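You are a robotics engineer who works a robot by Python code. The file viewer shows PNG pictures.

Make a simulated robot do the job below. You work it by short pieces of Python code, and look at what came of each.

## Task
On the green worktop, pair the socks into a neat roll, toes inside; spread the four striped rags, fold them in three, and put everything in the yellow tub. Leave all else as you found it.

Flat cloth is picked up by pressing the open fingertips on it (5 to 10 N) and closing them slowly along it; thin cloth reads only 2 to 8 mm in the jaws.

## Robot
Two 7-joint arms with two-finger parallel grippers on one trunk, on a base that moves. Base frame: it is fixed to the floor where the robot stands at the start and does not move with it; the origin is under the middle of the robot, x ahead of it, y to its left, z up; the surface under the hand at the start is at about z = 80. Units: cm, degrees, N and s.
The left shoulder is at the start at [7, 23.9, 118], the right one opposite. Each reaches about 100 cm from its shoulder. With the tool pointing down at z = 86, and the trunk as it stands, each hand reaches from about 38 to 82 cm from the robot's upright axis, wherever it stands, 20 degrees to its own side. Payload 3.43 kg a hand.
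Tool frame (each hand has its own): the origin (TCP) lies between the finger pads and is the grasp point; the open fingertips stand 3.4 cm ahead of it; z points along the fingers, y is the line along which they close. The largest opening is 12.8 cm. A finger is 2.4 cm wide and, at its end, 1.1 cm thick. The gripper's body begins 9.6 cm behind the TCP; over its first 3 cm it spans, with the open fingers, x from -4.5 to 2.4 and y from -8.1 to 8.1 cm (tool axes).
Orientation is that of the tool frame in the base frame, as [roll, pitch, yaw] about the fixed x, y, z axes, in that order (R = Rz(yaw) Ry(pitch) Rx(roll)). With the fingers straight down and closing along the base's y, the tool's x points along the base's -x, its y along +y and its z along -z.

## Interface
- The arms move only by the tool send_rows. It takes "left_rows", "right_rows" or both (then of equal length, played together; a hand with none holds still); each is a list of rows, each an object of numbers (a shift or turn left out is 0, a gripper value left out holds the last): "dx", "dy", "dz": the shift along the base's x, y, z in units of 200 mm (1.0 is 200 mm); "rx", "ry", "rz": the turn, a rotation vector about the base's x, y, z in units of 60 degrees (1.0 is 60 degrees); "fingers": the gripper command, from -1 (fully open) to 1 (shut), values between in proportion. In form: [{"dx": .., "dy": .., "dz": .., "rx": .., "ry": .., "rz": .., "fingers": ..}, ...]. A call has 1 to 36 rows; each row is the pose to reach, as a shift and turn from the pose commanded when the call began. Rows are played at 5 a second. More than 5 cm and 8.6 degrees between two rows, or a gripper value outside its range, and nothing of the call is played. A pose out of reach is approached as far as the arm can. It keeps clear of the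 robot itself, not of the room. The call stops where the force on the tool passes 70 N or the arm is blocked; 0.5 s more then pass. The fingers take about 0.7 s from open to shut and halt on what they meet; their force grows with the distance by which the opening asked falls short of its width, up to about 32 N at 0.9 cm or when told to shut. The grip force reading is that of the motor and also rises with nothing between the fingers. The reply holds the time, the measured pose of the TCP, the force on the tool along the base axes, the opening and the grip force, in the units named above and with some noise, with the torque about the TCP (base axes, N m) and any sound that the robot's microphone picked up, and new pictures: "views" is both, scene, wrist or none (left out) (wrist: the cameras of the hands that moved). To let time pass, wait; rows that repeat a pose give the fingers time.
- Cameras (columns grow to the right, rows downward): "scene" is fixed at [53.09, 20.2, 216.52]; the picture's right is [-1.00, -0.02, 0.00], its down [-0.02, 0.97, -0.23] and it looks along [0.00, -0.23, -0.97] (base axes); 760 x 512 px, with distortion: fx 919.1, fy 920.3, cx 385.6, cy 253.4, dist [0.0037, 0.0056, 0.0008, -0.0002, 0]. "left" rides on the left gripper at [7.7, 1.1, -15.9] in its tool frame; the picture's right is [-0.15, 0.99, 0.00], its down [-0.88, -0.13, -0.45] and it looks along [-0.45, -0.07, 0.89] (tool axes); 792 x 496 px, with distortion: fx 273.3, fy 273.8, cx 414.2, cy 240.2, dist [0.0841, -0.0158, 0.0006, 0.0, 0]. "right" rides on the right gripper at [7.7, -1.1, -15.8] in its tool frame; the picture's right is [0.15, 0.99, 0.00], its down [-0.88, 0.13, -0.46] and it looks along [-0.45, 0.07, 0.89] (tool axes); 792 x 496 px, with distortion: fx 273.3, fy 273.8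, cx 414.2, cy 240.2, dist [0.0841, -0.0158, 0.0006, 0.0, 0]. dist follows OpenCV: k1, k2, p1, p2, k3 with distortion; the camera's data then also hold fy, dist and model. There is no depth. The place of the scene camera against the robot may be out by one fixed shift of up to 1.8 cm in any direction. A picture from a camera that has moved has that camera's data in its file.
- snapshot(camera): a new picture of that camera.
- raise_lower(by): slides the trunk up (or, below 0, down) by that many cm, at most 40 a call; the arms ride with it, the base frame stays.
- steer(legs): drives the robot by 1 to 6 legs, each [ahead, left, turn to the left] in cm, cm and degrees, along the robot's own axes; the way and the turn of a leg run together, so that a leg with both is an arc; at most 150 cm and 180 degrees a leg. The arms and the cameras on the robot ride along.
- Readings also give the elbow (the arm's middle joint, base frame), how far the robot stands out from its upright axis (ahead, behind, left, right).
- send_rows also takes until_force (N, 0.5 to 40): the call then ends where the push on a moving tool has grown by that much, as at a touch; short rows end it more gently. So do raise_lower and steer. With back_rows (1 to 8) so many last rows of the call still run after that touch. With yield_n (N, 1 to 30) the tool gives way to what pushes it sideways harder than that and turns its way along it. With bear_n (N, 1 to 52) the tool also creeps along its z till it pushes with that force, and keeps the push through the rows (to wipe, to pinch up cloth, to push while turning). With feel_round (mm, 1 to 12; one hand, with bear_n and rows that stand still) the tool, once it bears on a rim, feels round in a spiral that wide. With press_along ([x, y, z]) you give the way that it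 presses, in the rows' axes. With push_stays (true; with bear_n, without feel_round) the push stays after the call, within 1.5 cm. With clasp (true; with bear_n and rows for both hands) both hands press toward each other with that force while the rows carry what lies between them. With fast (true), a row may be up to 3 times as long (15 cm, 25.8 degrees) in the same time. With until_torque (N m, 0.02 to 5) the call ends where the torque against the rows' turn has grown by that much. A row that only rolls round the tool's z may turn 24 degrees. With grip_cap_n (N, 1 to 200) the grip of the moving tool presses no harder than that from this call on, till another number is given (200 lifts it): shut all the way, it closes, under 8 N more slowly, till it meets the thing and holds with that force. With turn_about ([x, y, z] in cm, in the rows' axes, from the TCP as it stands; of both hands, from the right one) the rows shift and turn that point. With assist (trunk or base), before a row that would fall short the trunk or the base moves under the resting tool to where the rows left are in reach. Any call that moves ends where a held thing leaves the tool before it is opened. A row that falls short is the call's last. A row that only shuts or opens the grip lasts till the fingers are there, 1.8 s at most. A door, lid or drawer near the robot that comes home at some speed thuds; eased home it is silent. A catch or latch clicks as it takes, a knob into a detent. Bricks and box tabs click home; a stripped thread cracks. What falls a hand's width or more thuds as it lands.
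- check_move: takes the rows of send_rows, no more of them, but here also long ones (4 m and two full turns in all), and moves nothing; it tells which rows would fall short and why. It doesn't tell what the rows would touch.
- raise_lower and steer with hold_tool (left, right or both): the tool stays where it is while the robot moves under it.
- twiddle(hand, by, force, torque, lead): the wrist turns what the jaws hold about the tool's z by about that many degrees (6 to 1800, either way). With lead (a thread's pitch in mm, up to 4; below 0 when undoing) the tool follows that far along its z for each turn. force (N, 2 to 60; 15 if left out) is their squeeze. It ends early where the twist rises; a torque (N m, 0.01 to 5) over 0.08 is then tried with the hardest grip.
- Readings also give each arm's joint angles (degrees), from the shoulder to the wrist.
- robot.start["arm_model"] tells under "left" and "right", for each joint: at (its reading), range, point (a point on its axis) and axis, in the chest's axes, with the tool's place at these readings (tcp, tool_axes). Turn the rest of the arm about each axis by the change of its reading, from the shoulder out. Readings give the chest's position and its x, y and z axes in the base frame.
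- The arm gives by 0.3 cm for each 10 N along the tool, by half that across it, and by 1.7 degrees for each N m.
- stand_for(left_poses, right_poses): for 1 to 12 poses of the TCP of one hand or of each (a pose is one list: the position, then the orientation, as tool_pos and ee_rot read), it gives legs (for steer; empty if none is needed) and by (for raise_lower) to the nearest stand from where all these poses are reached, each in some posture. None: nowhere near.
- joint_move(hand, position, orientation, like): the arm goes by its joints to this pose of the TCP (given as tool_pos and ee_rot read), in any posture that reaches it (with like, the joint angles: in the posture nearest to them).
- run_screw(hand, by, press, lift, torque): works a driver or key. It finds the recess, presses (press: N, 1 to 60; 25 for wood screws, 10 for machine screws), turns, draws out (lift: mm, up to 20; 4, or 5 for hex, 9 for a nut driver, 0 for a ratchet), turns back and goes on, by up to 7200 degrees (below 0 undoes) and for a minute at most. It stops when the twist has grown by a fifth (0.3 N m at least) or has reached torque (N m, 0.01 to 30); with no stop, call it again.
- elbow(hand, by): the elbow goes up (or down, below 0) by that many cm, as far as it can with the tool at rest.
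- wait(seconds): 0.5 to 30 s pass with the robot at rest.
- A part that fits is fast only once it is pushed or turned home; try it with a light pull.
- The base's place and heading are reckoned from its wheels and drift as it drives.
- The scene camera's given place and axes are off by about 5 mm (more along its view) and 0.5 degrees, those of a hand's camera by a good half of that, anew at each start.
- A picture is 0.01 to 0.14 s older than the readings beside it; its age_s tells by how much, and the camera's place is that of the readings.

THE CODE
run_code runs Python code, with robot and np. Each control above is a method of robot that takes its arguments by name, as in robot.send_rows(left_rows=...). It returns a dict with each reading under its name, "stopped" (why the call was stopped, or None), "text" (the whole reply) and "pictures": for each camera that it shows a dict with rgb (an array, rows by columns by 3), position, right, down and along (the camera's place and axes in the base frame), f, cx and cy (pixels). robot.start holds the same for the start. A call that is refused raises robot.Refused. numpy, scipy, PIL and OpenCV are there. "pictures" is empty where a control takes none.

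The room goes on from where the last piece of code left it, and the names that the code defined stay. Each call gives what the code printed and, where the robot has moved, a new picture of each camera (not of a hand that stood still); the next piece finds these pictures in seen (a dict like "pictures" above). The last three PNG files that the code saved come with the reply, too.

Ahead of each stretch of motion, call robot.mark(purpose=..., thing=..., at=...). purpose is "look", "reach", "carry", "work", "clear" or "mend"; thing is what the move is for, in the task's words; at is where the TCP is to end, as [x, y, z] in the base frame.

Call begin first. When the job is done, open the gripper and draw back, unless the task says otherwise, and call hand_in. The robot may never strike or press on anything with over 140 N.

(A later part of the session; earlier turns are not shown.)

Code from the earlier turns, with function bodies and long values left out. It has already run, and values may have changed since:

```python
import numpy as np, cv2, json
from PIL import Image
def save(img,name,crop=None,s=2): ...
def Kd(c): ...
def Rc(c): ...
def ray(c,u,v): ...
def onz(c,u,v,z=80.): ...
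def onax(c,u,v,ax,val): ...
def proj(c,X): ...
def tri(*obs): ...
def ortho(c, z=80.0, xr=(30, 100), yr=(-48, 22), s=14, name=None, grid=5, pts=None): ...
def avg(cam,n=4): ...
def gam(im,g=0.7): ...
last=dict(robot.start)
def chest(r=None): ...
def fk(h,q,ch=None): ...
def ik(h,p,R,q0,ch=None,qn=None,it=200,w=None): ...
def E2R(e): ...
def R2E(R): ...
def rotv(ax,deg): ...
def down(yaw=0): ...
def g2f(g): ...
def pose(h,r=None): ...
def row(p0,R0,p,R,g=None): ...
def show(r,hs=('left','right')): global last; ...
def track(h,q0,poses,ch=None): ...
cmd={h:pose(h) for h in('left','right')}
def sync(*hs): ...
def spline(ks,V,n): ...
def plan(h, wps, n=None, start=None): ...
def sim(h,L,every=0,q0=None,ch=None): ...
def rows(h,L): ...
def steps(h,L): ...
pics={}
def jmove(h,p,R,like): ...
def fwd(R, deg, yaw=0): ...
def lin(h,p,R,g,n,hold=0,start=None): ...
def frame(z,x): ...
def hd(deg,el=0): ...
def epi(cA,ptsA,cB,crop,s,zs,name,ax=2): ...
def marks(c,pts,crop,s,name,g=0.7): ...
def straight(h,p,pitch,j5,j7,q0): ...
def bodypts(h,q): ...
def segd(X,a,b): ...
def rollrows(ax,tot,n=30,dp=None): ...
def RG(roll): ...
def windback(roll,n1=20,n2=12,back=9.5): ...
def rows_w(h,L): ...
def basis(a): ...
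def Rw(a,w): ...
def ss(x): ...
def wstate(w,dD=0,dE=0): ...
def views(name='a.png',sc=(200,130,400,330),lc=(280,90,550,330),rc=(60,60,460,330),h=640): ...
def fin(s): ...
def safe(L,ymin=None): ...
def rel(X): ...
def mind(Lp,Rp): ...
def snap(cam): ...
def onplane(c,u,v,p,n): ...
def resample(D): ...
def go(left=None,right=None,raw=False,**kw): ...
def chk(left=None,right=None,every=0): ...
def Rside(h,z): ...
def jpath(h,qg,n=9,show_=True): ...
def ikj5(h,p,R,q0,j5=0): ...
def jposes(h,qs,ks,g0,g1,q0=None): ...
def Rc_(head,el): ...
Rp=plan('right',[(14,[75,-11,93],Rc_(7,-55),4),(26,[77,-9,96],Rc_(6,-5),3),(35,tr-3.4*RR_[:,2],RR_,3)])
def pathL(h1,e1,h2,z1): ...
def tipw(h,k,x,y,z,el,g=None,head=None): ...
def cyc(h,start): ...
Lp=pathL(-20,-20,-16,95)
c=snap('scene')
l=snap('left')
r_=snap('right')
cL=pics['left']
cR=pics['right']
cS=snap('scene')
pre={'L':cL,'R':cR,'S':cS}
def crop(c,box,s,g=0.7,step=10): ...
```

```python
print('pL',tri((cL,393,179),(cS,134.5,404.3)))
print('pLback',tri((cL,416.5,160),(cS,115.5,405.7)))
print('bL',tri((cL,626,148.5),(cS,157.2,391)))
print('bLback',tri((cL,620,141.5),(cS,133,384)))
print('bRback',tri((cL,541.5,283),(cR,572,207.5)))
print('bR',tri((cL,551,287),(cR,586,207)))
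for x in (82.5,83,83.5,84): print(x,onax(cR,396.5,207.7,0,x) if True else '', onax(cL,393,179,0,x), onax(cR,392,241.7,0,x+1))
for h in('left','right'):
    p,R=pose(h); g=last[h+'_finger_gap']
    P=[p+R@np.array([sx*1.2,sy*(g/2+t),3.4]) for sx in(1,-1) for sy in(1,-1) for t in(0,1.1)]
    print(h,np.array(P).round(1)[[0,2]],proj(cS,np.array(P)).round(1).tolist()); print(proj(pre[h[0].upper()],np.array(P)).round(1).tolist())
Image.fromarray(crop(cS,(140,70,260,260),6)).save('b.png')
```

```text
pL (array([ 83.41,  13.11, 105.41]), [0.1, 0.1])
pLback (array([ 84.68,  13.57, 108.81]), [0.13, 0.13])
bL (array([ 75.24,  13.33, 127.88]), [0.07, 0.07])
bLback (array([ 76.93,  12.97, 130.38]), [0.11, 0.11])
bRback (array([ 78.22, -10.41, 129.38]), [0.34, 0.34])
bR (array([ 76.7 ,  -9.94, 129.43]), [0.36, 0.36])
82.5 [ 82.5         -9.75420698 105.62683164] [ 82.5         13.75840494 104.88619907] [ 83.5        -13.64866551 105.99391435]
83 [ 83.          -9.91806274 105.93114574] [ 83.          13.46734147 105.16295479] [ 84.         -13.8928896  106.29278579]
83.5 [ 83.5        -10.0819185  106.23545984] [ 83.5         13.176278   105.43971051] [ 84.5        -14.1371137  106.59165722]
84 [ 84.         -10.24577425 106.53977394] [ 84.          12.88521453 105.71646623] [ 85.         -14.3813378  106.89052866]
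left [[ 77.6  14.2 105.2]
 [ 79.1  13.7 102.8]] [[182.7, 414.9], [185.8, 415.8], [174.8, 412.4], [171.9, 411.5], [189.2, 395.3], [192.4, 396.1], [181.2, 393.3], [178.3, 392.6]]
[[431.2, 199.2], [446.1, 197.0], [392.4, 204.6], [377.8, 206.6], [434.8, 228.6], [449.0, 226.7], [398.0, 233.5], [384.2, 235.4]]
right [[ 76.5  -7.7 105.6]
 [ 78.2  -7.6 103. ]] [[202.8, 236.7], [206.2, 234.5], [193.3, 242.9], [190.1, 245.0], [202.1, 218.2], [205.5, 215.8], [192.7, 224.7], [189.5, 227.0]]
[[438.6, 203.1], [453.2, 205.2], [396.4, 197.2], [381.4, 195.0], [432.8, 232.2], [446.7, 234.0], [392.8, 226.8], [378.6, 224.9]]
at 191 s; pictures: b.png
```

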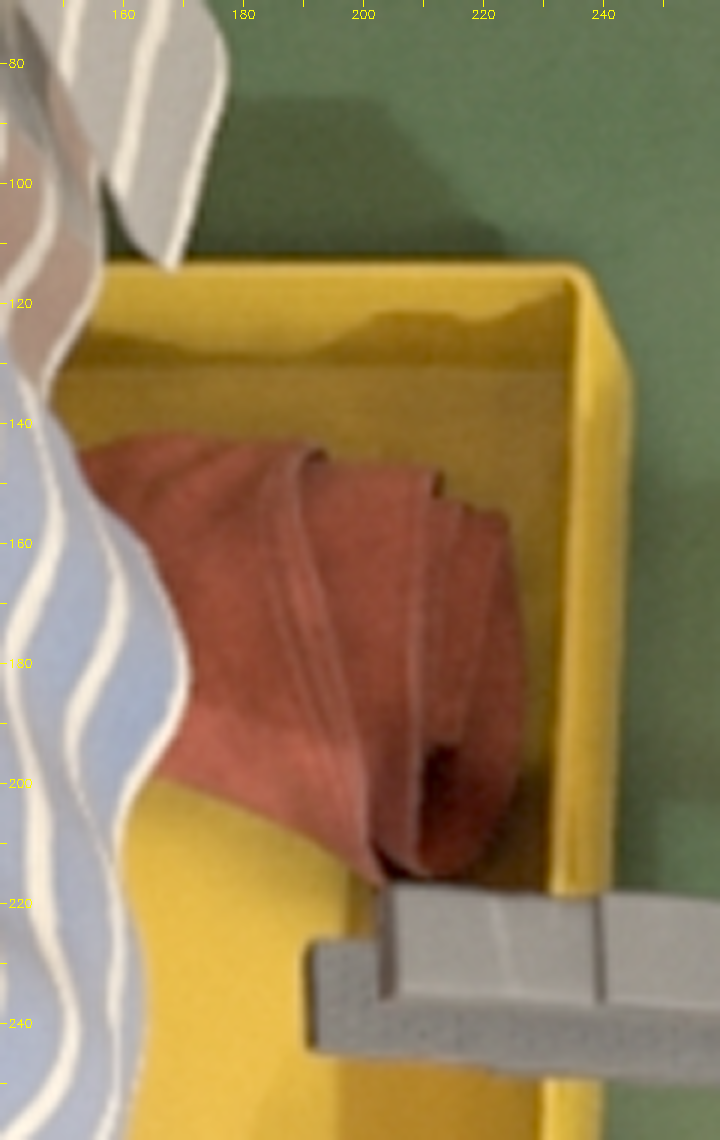

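```python
def hem(h,flap,y,edge,el,head,g=4.2,beh=2.0,under=0.5,rise=1.6,k=(5,8,11)):
    e=np.radians(el); cx=flap+beh-g/2*np.sin(e); cz=edge-under+g/2*np.cos(e); ty=np.tan(np.radians(head))
    return plan(h,[tipw(h,k[0],cx-2.4,y-2.4*ty,cz-0.7,el,g,head),tipw(h,k[1],cx-0.1,y,cz,el,g,head),tipw(h,k[2],cx,y,cz+rise,el,g,head)])
L=hem('left',83.15,11.15,105.5,33,-15); R_=hem('right',83.2,-8.4,106.25,33,6)
for A in(L,R_):
    print([ (p+Rm@np.array([0,0,3.4])-g/2*np.array([-np.sin(np.radians(33)),0,np.cos(np.radians(33))])).round(1).tolist() for p,Rm,g in A])
chk(L,R_)
robot.mark(purpose='reach',thing='purple striped rag',at=L[-1][0].round(1).tolist())
r=go(L,R_)
def two(name='b.png',box=(300,100,560,300),s=4):
    l=snap('left'); r_=snap('right'); pics['left']=l; pics['right']=r_
    Image.fromarray(np.vstack([crop(l,box,s),crop(r_,box,s)])).save(name)
two()
```

```text
[[79.3, 12.5, 102.9], [80.0, 12.4, 103.2], [81.0, 12.2, 103.6], [81.9, 12.0, 104.0], [82.8, 11.8, 104.3], [83.7, 11.5, 104.5], [84.6, 11.3, 104.7], [85.1, 11.2, 105.0], [85.1, 11.2, 105.5], [85.1, 11.2, 106.2], [85.2, 11.2, 106.6]]
[[78.9, -9.0, 103.3], [79.7, -8.9, 103.7], [80.8, -8.8, 104.2], [81.9, -8.7, 104.7], [82.8, -8.7, 105.0], [83.7, -8.6, 105.3], [84.7, -8.4, 105.5], [85.1, -8.4, 105.8], [85.2, -8.4, 106.3], [85.2, -8.4, 106.9], [85.2, -8.4, 107.4]]
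 steps left 11 (np.float64(1.02), np.float64(0.0))
 sim left err 0.01 margins [ 97.  46.  85.  66.  63.  55. 125.] q end [ 37.7  23.5 -60.3  73.1 -98.6 -55.6  45.2] elb end [ 39.9  41.1 102.1] elb y 40.5 43.4 zmin 100.0
 steps right 11 (np.float64(1.17), np.float64(0.0))
 sim right err 0.01 margins [ 87.  16. 132.  54. 164.  79.  81.] q end [ 30.1  -7.1 -14.1  58.6   0.5  33.5  90.7] elb end [ 28.1 -14.   98. ] elb y -14.5 -14.0 zmin 94.5
 check: every row is in reach
t 193.4 stopped: None chest [1.31, 8.95, 133.02]
  L [81.3, 12.02, 106.47] [57.1, 0.3, 75.0] F [1.7, -1.8, 2.7] gap 4.08 gf 0.1 q [37.1, 24.0, -59.7, 74.9, -98.3, -55.3, 44.3] elb [39.69, 41.4, 101.9]
  R [81.25, -8.52, 107.21] [57.0, 0.3, 95.8] F [1.8, 2.2, -1.8] gap 4.14 gf 0.1 q [29.3, -7.1, -14.5, 60.3, 1.0, 32.9, 89.7] elb [27.7, -14.0, 97.6]
   left joints allow a turn about the tool's z of : [250.0, -120.0]
   right joints allow a turn about the tool's z of : [110.0, -50.0]
at 193 s; pictures: scene, right, left, b.png
```

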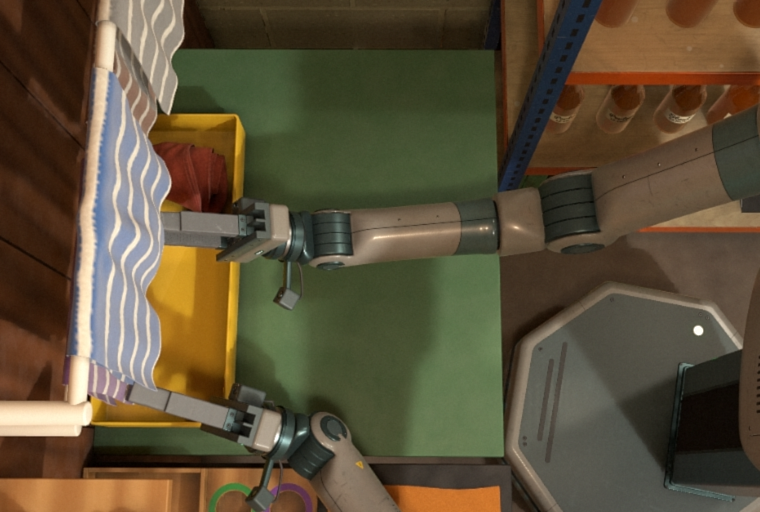

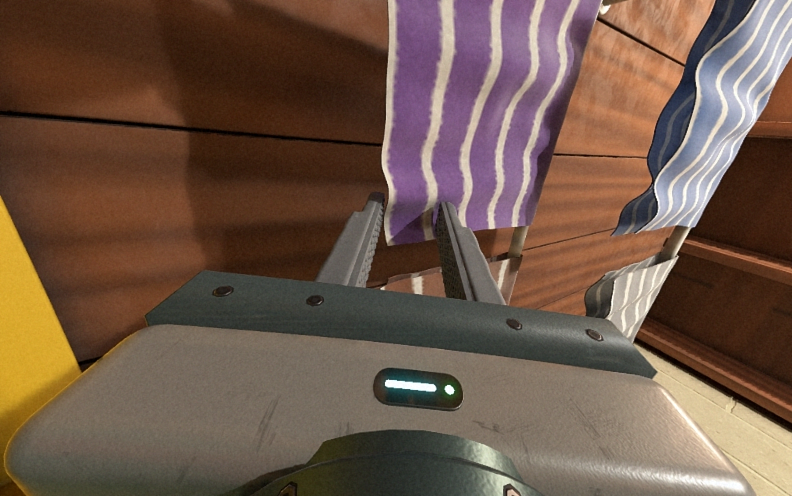

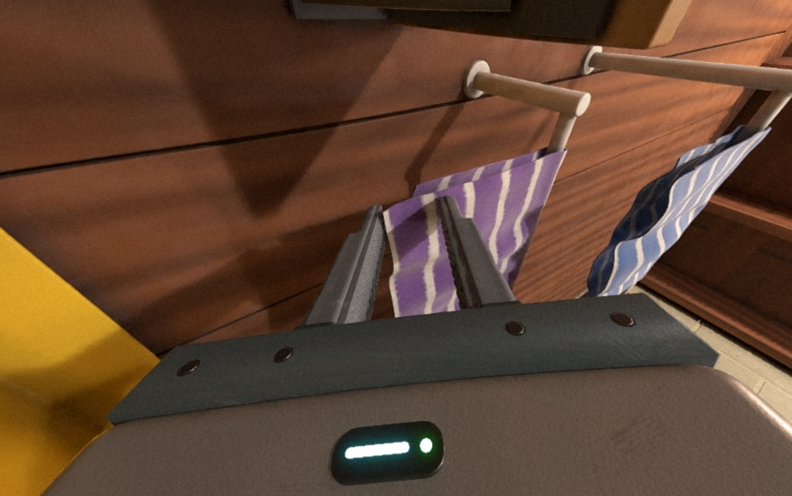

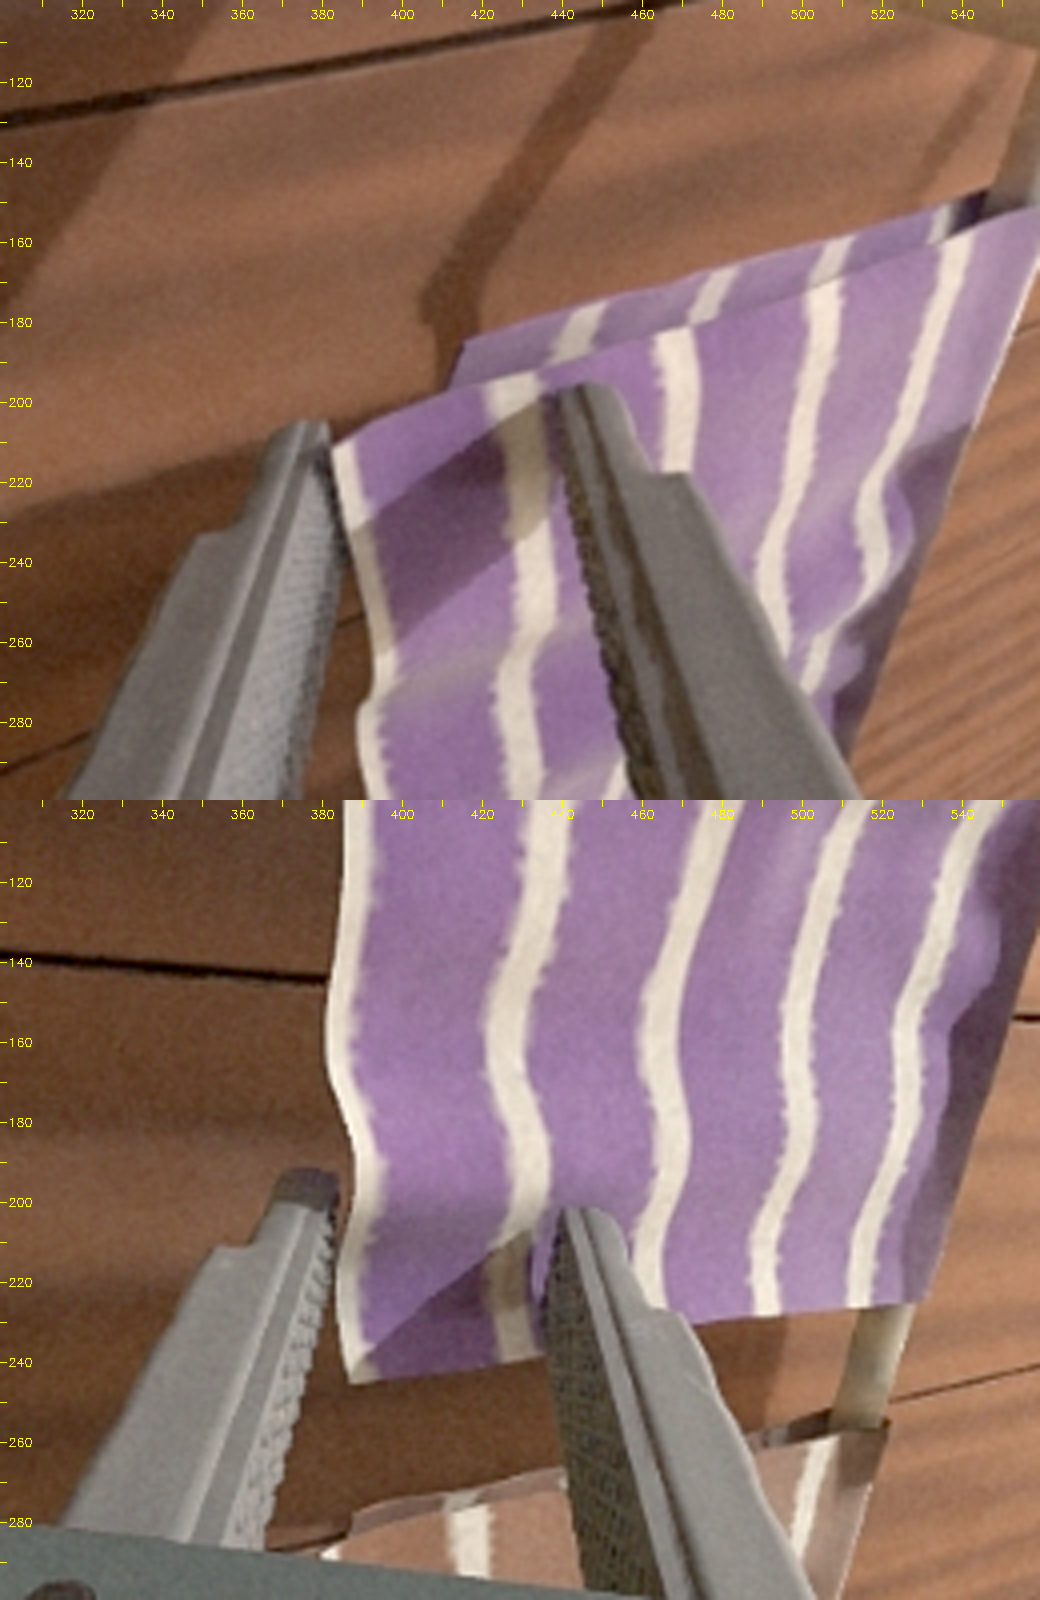

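```python
cL2=pics['left']; cR2=pics['right']; cS2=snap('scene')
a=tri((cL,393+2,179+1),(cL2,382.5+2,211.5+1)); b=tri((cR,396.5+5,207.7+3.3),(cR2,386.5+5,245+3.3))
print(a,b, tri((cL2,384.5,212.5),(cS,134.5,404.3)))
for h,P in(('left',a[0]),('right',b[0])):
    p,R=pose(h); print(h,(R.T@(P-p)).round(2))
Image.fromarray(np.vstack([crop(cS,(60,360,200,430),8),crop(cS2,(60,360,200,430),8)])).save('a.png')
```

```text
(array([ 83.18,  13.23, 105.44]), [0.02, 0.02]) (array([ 84.13, -10.68, 107.23]), [0.01, 0.01]) (array([ 83.35,  13.07, 105.51]), [0.04, 0.04])
left [ 1.66 -1.67  0.71]
right [-2.44 -1.44  2.22]
at 193 s; pictures: a.png
```

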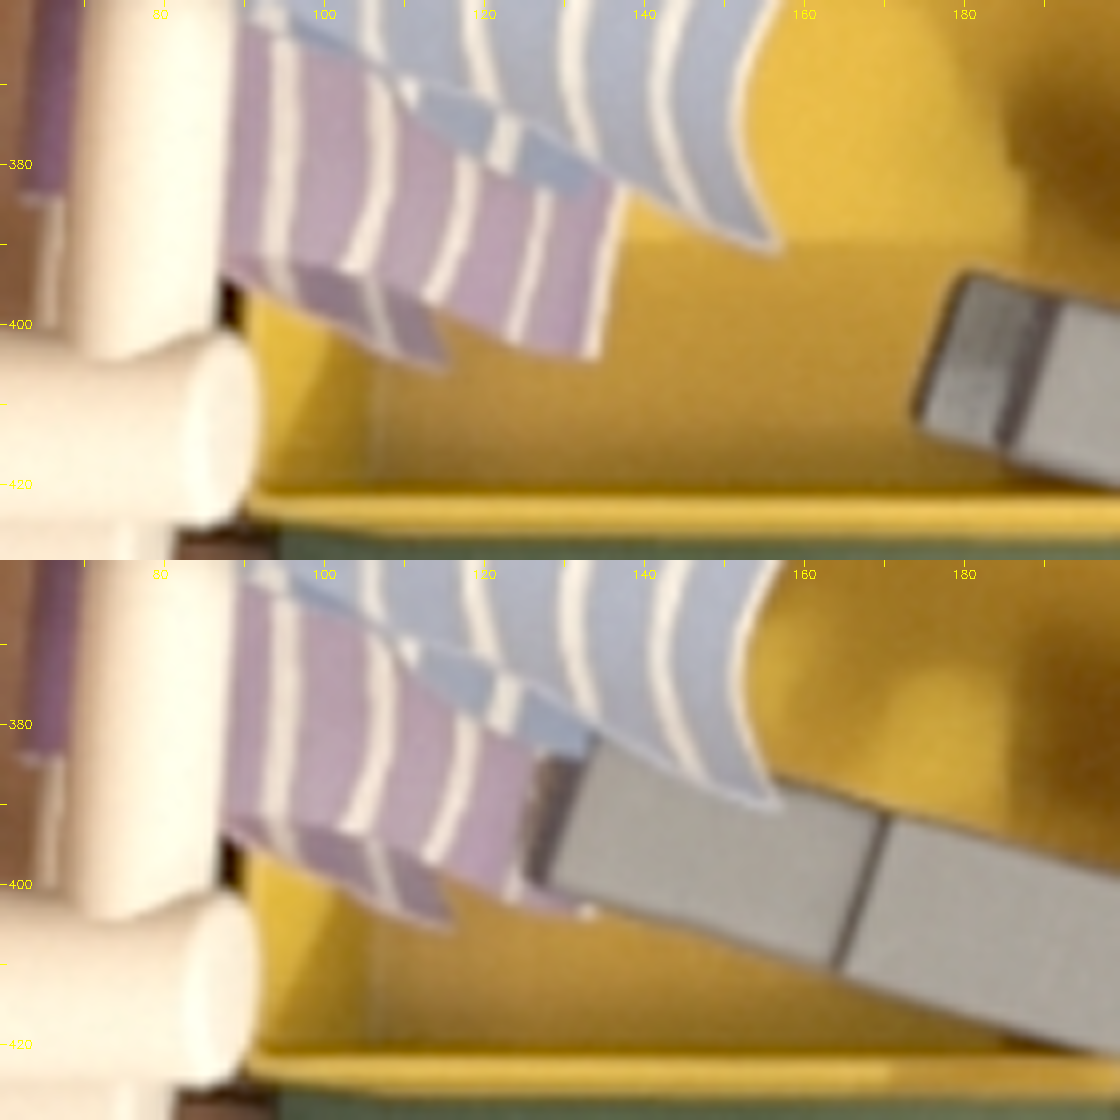

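```python
print(tri((cL,426+2,313+1),(cR,426+5,204.5+3.3)), tri((cL,445+2,303.5+1),(cR,452+5,201.5+3.3)))
Image.fromarray(np.vstack([crop(cL,(380,260,520,330),9),crop(cL2,(380,260,520,330),9)])).save('a.png')
for x in (82.7,83.2,83.7,84.2):
    print(x,[onax(cR,u+5,v+3.3,0,x).round(1).tolist() for u,v in((396.5,207.7),(426,204.5),(452,201.5),(476,200.5),(497,201))], [onax(cR2,u+5,v+3.3,0,x).round(1).tolist() for u,v in((386.5,245),(428,240),(464,230),(491,228),(515,226))])
```

```text
(array([ 83.19, -10.28, 110.15]), [0.09, 0.09]) (array([ 82.87, -10.11, 113.52]), [0.07, 0.07])
82.7 [[82.7, -10.2, 106.3], [82.7, -10.1, 109.9], [82.7, -10.1, 113.4], [82.7, -10.2, 117.2], [82.7, -10.5, 121.0]] [[82.7, -9.9, 106.4], [82.7, -10.1, 110.0], [82.7, -9.8, 113.7], [82.7, -10.0, 117.1], [82.7, -10.3, 120.6]]
83.2 [[83.2, -10.4, 106.7], [83.2, -10.3, 110.3], [83.2, -10.2, 113.9], [83.2, -10.4, 117.8], [83.2, -10.7, 121.7]] [[83.2, -10.2, 106.7], [83.2, -10.4, 110.4], [83.2, -10.0, 114.3], [83.2, -10.3, 117.8], [83.2, -10.5, 121.4]]
83.7 [[83.7, -10.5, 107.0], [83.7, -10.5, 110.7], [83.7, -10.4, 114.4], [83.7, -10.6, 118.4], [83.7, -10.9, 122.3]] [[83.7, -10.5, 107.0], [83.7, -10.6, 110.9], [83.7, -10.3, 114.8], [83.7, -10.6, 118.5], [83.7, -10.8, 122.2]]
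84.2 [[84.2, -10.7, 107.3], [84.2, -10.6, 111.1], [84.2, -10.6, 114.9], [84.2, -10.7, 118.9], [84.2, -11.1, 123.0]] [[84.2, -10.7, 107.3], [84.2, -10.9, 111.3], [84.2, -10.5, 115.4], [84.2, -10.8, 119.1], [84.2, -11.1, 123.0]]
at 193 s; pictures: a.png
```

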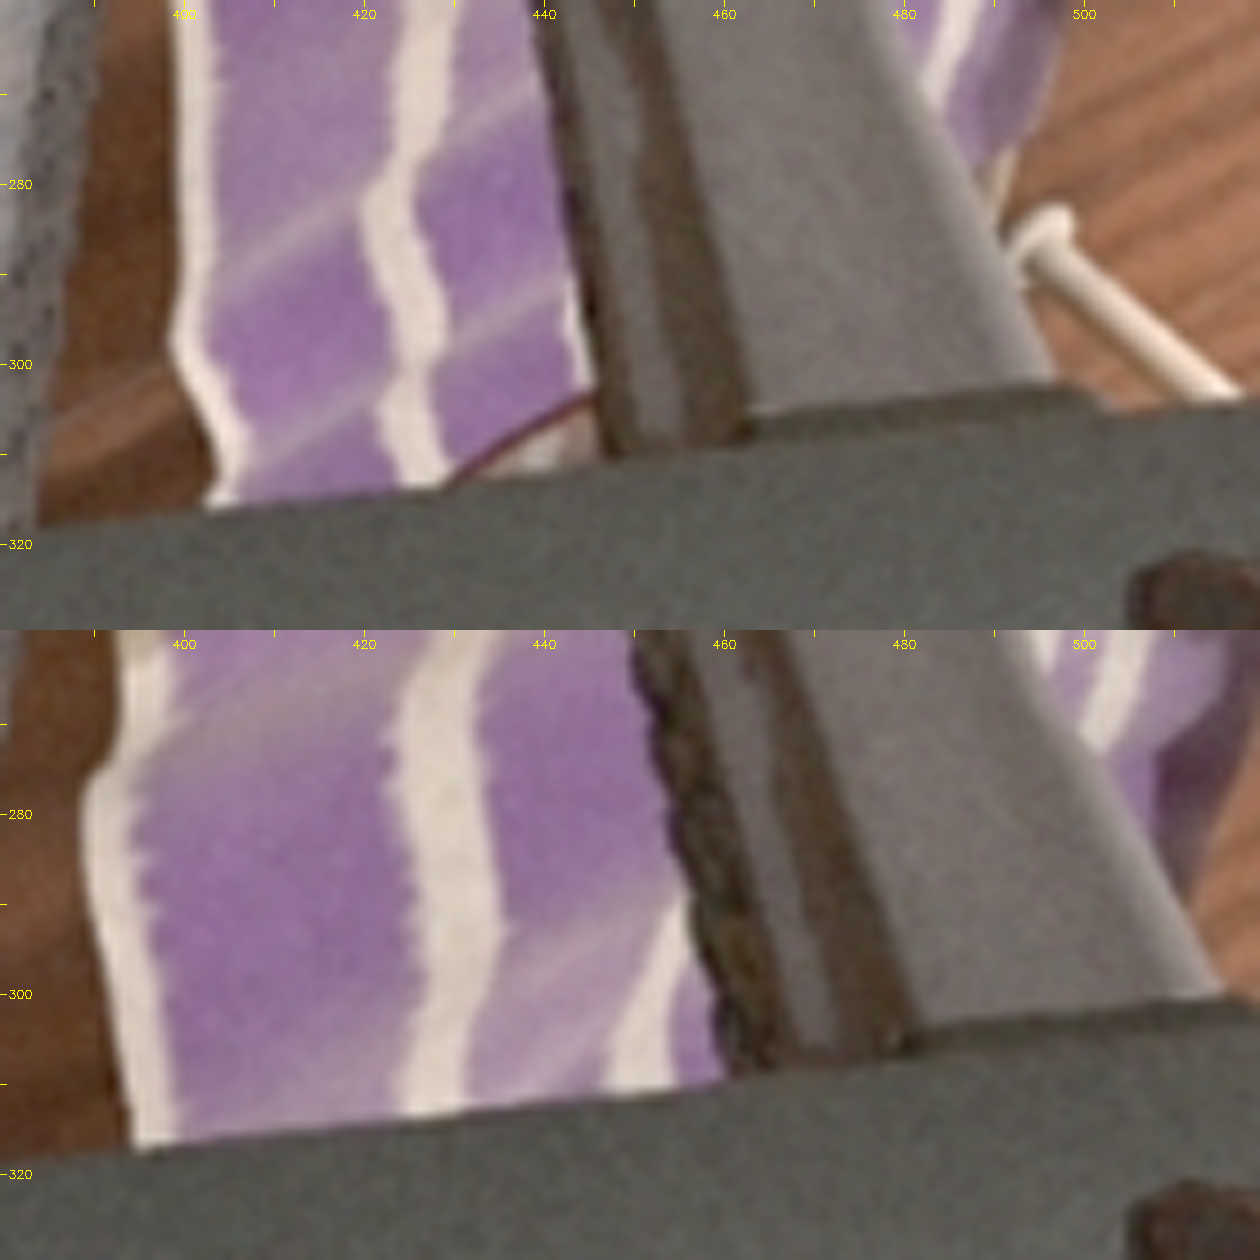

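```python
def both(W,yl,yr,hl=-15,hr=6,start=(None,None)):
    # W: (row,x,z,el,gap[,hl,hr[,yl,yr]])
    A=[];B=[]
    for w in W:
        k,x,z,el,g=w[:5]; a,b=(w[5:7] if len(w)>5 else (hl,hr)); y1,y2=(w[7:9] if len(w)>7 else (yl,yr))
        A.append(tipw('left',k,x,y1,z,el,g,a)); B.append(tipw('right',k,x,y2,z,el,g,b))
    return plan('left',A,start=start[0]),plan('right',B,start=start[1])
pl,Rl=cmd['left']; pr,Rr=cmd['right']
CL=lin('left',pl+[-0.2,0,0.1],None,0,4,1); CR=lin('right',pr+[-0.2,0,0.5],None,0,4,1)
W=[(4,78,111.5,33,0),(9,64,116.5,33,0),(16,47,120.5,33,0),(22,36,119,33,0),(26,34,115,30,0),(31,39,109,15,0),(36,48,102.5,-15,0),(41,57,95,-48,0),(46,65.5,87,-68,0),(52,71.3,80.8,-75,0)]
L,R_=both(W,11.2,-8.4,start=(CL[-1],CR[-1]))
np.set_printoptions(suppress=True,linewidth=170)
sim('left',CL+L,4); sim('right',CR+R_,4); safe(CR+R_); print(mind(L,R_))
```

```text
    0 [ 81.2  11.9 106.5] [ 37.4  23.6 -60.   73.5 -98.7 -55.4  44.9] 0.01 [ 39.8  41.1 102. ]
    4 [ 81.1  11.9 106.6] [ 37.3  23.7 -60.   74.  -98.6 -55.4  44.6] 0.0 [ 39.8  41.2 102. ]
    8 [ 75.2  11.9 109.6] [ 31.9  27.6 -57.3  90.2 -93.4 -54.3  32. ] 0.0 [ 36.8  44.6 100.7]
    12 [ 64.1  11.9 113.8] [ 23.   31.3 -56.2 113.  -87.8 -56.4  13.2] 0.0 [31.6 48.1 98.8]
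    16 [ 53.5  11.9 116.9] [ 15.4  32.  -59.  129.5 -88.  -60.   -1.4] 0.0 [26.9 49.3 97. ]
    20 [ 44.2  11.9 118.6] [  7.8  30.4 -64.7 139.9 -94.6 -62.2 -11.2] 0.0 [21.7 49.  95.2]
    24 [ 35.9  11.9 117.9] [  -0.8   29.   -72.9  142.8 -108.1  -63.8  -13.3] 0.0 [15.5 49.  94.1]
    28 [ 31.8  11.9 115.5] [  -5.4   29.4  -77.5  140.3 -116.2  -66.6  -10.3] 0.0 [12.2 49.8 94.3]
    32 [ 32.2  12.  111.2] [  -7.3   30.5  -77.1  137.4 -112.6  -68.8   -8.3] 0.0 [11.1 50.7 94.7]
    36 [ 37.2  12.  107.2] [ -6.8  30.5 -71.1 140.7 -90.3 -67.8 -17.1] 0.0 [11.8 50.7 94.7]
    40 [ 44.8  12.  103.4] [  2.5  27.4 -60.1 144.  -46.7 -80.7 -37.8] 2.62 [18.2 47.6 93.8]
    44 [52.8 11.8 98.8] [  17.5   22.7  -44.8  139.3   -4.2 -100.2  -45.5] 0.01 [28.5 43.  95.2]
    48 [60.9 11.6 93. ] [  27.    19.3  -37.4  117.2   16.9 -102.4  -51. ] 0.0 [34.6 39.8 97.6]
    52 [67.  11.5 87.6] [ 32.6  16.5 -36.4  96.9  22.9 -97.3 -57.2] 0.0 [37.9 37.1 99.4]
    56 [70.4 11.4 84.1] [ 36.   14.2 -36.6  83.7  24.6 -92.3 -61.5] 0.01 [ 39.7  35.1 100.6]
 sim left err 2.62 margins [ 59.  37.  69.   0.  47.  12. 110.] q end [ 36.   14.2 -36.6  83.7  24.6 -92.3 -61.5] elb end [ 39.7  35.1 100.6] elb y 35.1 50.9 zmin 93.8
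    0 [ 81.2  -8.7 107.4] [ 29.9  -6.9 -14.5  59.2   1.2  33.1  90.2] 0.01 [ 28.  -14.1  97.9]
    4 [ 81.   -8.7 107.8] [ 29.6  -6.9 -14.5  60.4   1.2  32.3  90.2] 0.0 [ 27.8 -14.1  97.7]
    8 [ 75.2  -8.7 109.6] [ 20.6  -5.2 -15.2  78.5   0.8  23.3  89.9] 0.0 [ 21.9 -14.3  94.3]
    12 [ 64.   -8.7 113.8] [  7.   -2.8 -16.4 105.    0.1  10.5  89.1] 0.0 [ 12.1 -14.3  91. ]
    16 [ 53.4  -8.7 116.9] [ -4.9  -0.7 -17.6 124.4  -0.7   3.1  88.2] 0.0 [  3.1 -14.2  90.1]
    20 [ 44.2  -8.7 118.6] [-16.7   1.6 -19.  137.6  -1.8   1.8  87.1] 0.0 [ -5.8 -14.3  91.1]
    24 [ 35.8  -8.7 117.9] [-30.6   4.8 -19.7 143.9  -2.8   9.6  86. ] 0.0 [-15.8 -14.9  94.7]
    28 [ 31.7  -8.7 115.5] [-38.9   6.9 -19.3 143.1  -3.   18.   85.4] 0.0 [-21.3 -15.5  97.9]
    32 [ 32.1  -8.7 111.2] [-40.8   7.2 -18.3 140.2  -2.6  16.6  85.5] 0.0 [-22.4 -15.6  98.8]
    36 [ 37.2  -8.7 107.2] [-35.4   5.2 -17.8 142.   -2.2  -6.4  85.9] 0.0 [-18.9 -14.7  96.4]
    40 [ 44.7  -8.7 103.4] [-18.2  -1.  -17.5 144.   -2.4 -53.   85.4] 1.14 [ -6.5 -12.3  91.4]
    44 [52.8 -8.7 98.8] [  4.7  -8.2 -15.1 133.3  -4.2 -92.2  84.7] 0.0 [ 11.1 -10.1  91.2]
    48 [60.9 -8.6 93. ] [  19.8  -11.   -12.   108.3   -4.9 -102.    85.2] 0.0 [ 21.9 -10.1  94.7]
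    52 [66.9 -8.5 87.6] [ 29.  -11.9 -10.   85.5  -4.6 -97.5  86.2] 0.0 [ 27.8 -10.7  98.1]
    56 [70.4 -8.5 84.1] [ 34.8 -12.3  -8.9  69.8  -4.2 -91.2  86.9] 0.0 [ 31.2 -11.  100.6]
 sim right err 1.43 margins [ 25.  11. 127.   0. 159.  13.  82.] q end [ 34.8 -12.3  -8.9  69.8  -4.2 -91.2  86.9] elb end [ 31.2 -11.  100.6] elb y -15.7 -10.0 zmin 90.1
 shelf clearance 13.1 elbow end [ 31.2 -11.  100.6]
[12. 12. 12. 12. 12. 12. 12. 12. 12. 12. 12. 12. 12. 12. 12. 12. 12. 12. 12. 12. 12. 12. 12. 12. 12. 12. 12. 13. 13. 13. 13. 13. 13. 13. 13. 13. 13. 13. 12. 12. 11. 11.
 11. 10. 10. 10. 10. 10. 10.  9.  9.  9.]
at 193 s; pictures: none, as the robot has not moved
```

```python
W=[(4,78,111.5,33,0),(9,64,116.5,33,0),(16,48,120,35,0),(23,37,119,38,0),(26,34.5,118,38,0)]
L,R_=both(W,11.25,-8.35,start=(CL[-1],CR[-1]))
W2=[(4,33.8,113,33,0),(9,39,106,22,0),(14,47,99,3,0),(19,55,92,-28,0),(24,62,86.5,-55,0),(30,69.5,81,-72,0)]
L2,R2=both(W2,11.25,-8.35,start=(L[-1],R_[-1]))
sim('left',CL+L+L2,0); sim('right',CR+R_+R2,0); safe(CR+R_+R2)
chk(CL+L,CR+R_)
```

```text
sim left err 0.01 margins [ 60.  44.  69.   5.  42.  26. 121.] q end [ 38.   21.3 -48.1  90.2  30.1 -87.8 -50.6] elb end [ 40.6  39.7 102.3] elb y 39.7 51.7 zmin 94.3
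 sim right err 0.01 margins [ 26.  12. 127.   4. 160.  23.  82.] q end [ 30.2 -11.  -10.8  77.8  -3.3 -91.6  87.5] elb end [ 28.5 -11.4  98.5] elb y -15.9 -11.1 zmin 90.1
 shelf clearance 13.1 elbow end [ 28.5 -11.4  98.5]
 steps left 31 (np.float64(3.28), np.float64(0.57))
 sim left err 0.01 margins [ 63.  47.  70.   5.  43.  48. 127.] q end [  -3.3   29.8  -76.9  137.4 -121.2  -67.5   -5.2] elb end [13.7 49.8 94.3] elb y 41.1 49.8 zmin 94.3
 steps right 31 (np.float64(3.3), np.float64(0.57))
 sim right err 0.01 margins [ 30.  16. 127.   4. 161.  82.  82.] q end [-36.5   6.6 -19.5 139.7  -2.8  25.   85.4] elb end [-19.8 -15.6  96.9] elb y -15.6 -14.1 zmin 90.1
 check: every row is in reach
at 193 s; pictures: scene
```

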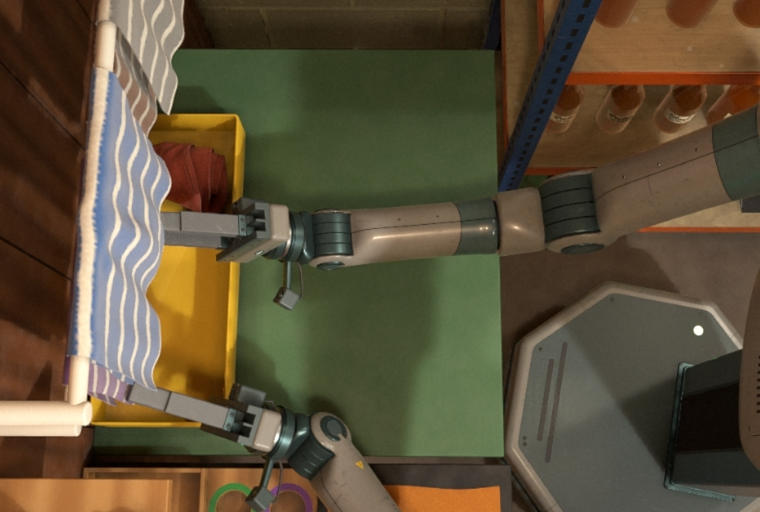

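```python
r=go(CL,CR)
two()
```

```text
t 195.5 stopped: None chest [1.31, 8.96, 133.02]
  L [81.05, 11.99, 106.61] [56.9, -0.1, 75.0] F [1.4, -1.9, 2.3] gap 0.19 gf 32.1 q [36.9, 24.3, -59.8, 75.4, -98.5, -55.3, 43.8] elb [39.6, 41.6, 101.9]
  R [81.07, -8.52, 107.68] [57.1, 0.0, 95.8] F [1.3, 2.2, -2.1] gap 0.86 gf 26.5 q [28.9, -7.1, -14.5, 62.0, 1.2, 31.5, 89.7] elb [27.4, -14.0, 97.4]
   left joints allow a turn about the tool's z of : [220.0, -120.0]
   right joints allow a turn about the tool's z of : [110.0, -50.0]
at 196 s; pictures: scene, right, left, b.png
```

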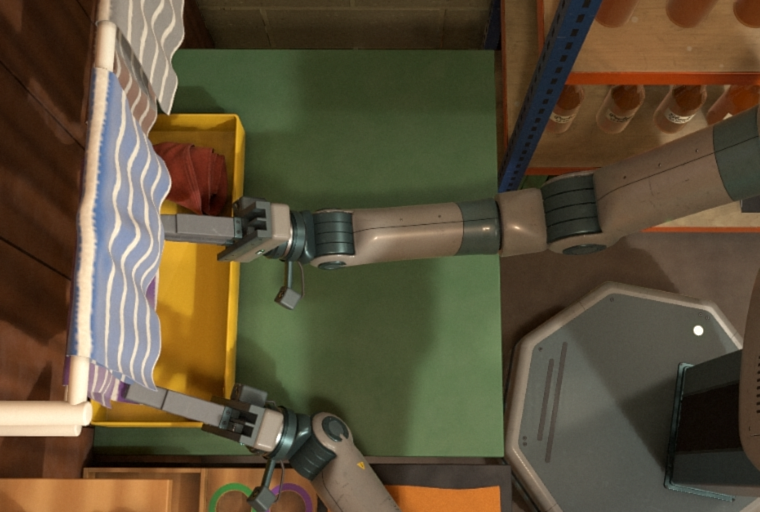

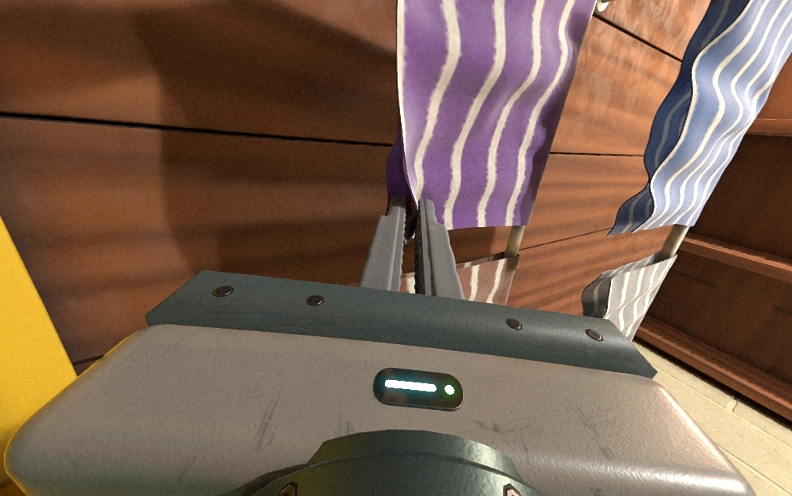

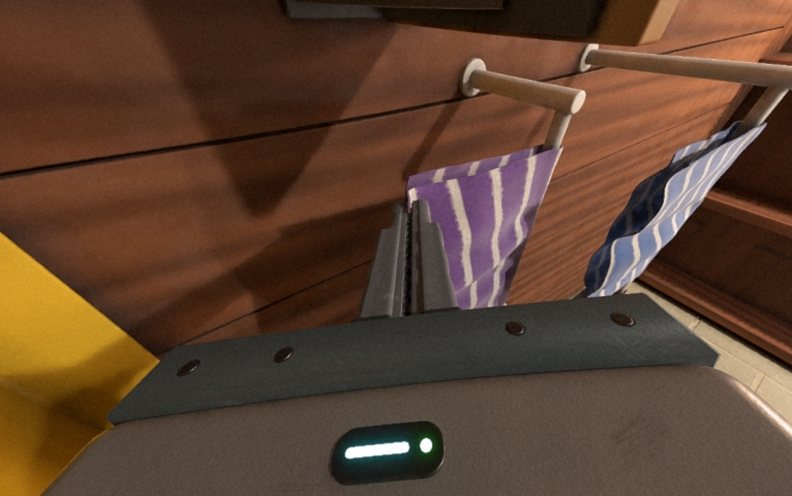

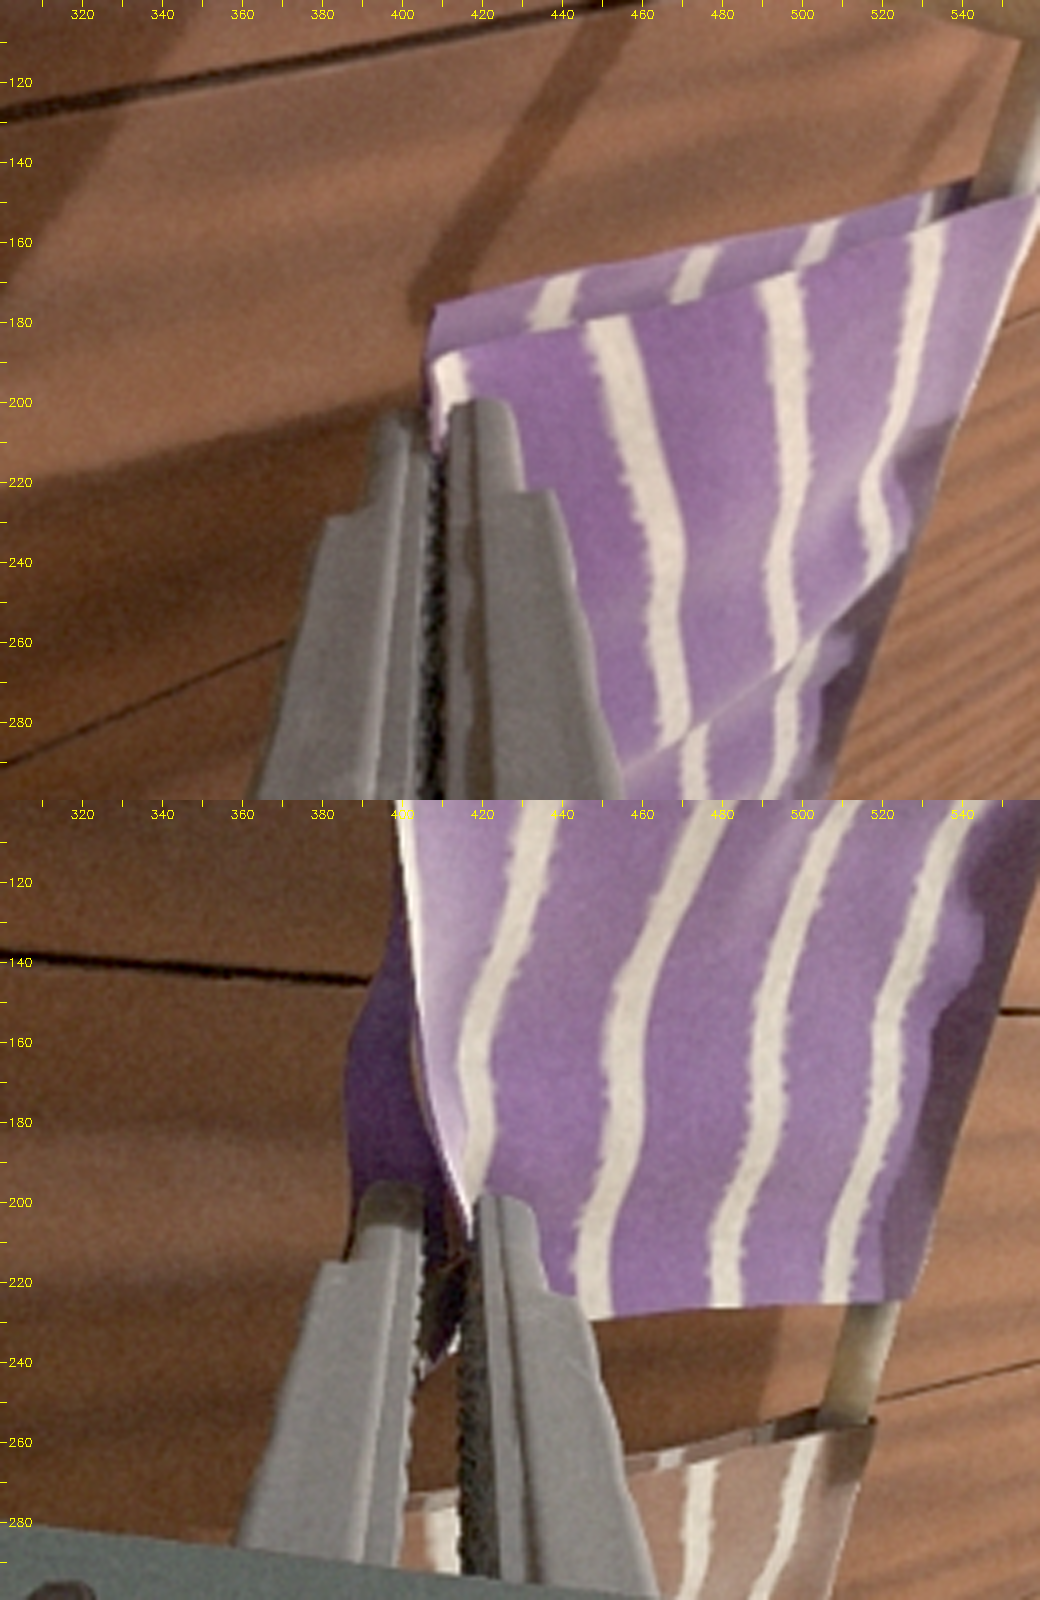

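```python
s=robot.snapshot(camera='right'); print({k:v for k,v in s.items() if k not in('pictures',)})
a=avg('right',6)
Image.fromarray(crop(a,(360,120,470,270),9,g=0.5)).save('a.png')
```

```text
{'stopped': None, 'text': 'taken', 'taken': ''}
at 196 s; pictures: a.png
```

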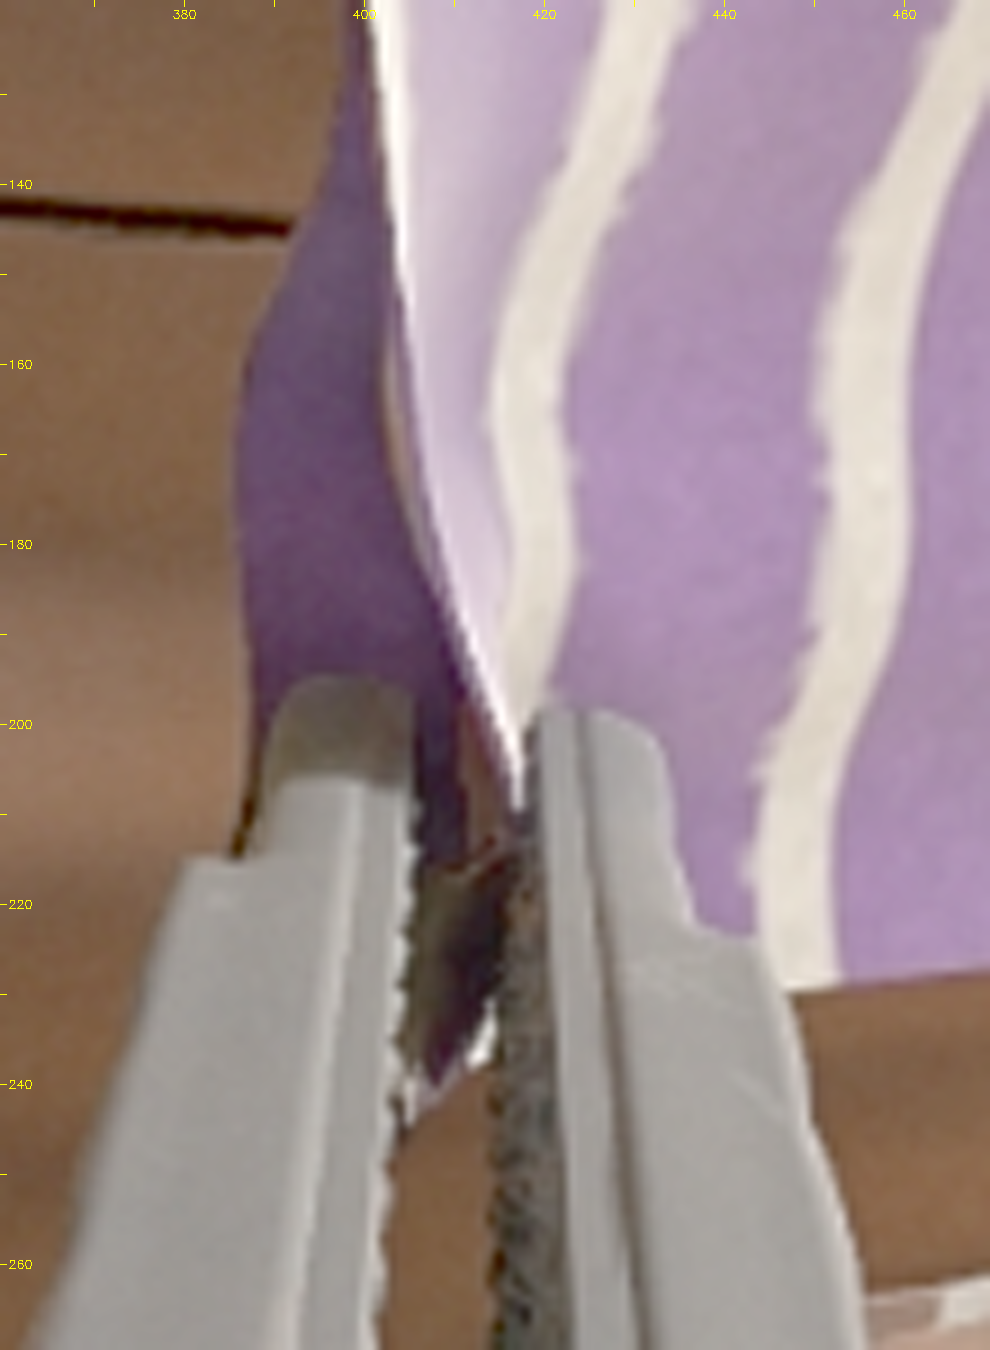

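```python
robot.mark(purpose='carry',thing='purple striped rag',at=L2[-1][0].round(1).tolist())
r=go(L[:9],R_[:9])
two(box=(250,20,650,300),s=3)
```

```text
t 198.2 stopped: None chest [1.16, 8.98, 133.02]
  L [61.3, 12.03, 114.71] [56.9, -0.2, 75.0] F [2.3, -1.6, 1.9] gap 0.19 gf 32.0 q [21.6, 32.5, -57.8, 118.4, -87.1, -58.4, 8.8] elb [30.7, 48.9, 98.7]
  R [61.22, -8.46, 114.61] [57.1, 0.0, 95.8] F [1.9, 3.0, -2.4] gap 0.86 gf 26.2 q [3.4, -2.6, -16.9, 111.1, 0.4, 7.9, 87.7] elb [9.5, -14.0, 90.6]
   left joints allow a turn about the tool's z of : [180.0, -160.0]
   right joints allow a turn about the tool's z of : [150.0, -90.0]
at 199 s; pictures: scene, right, left, b.png
```

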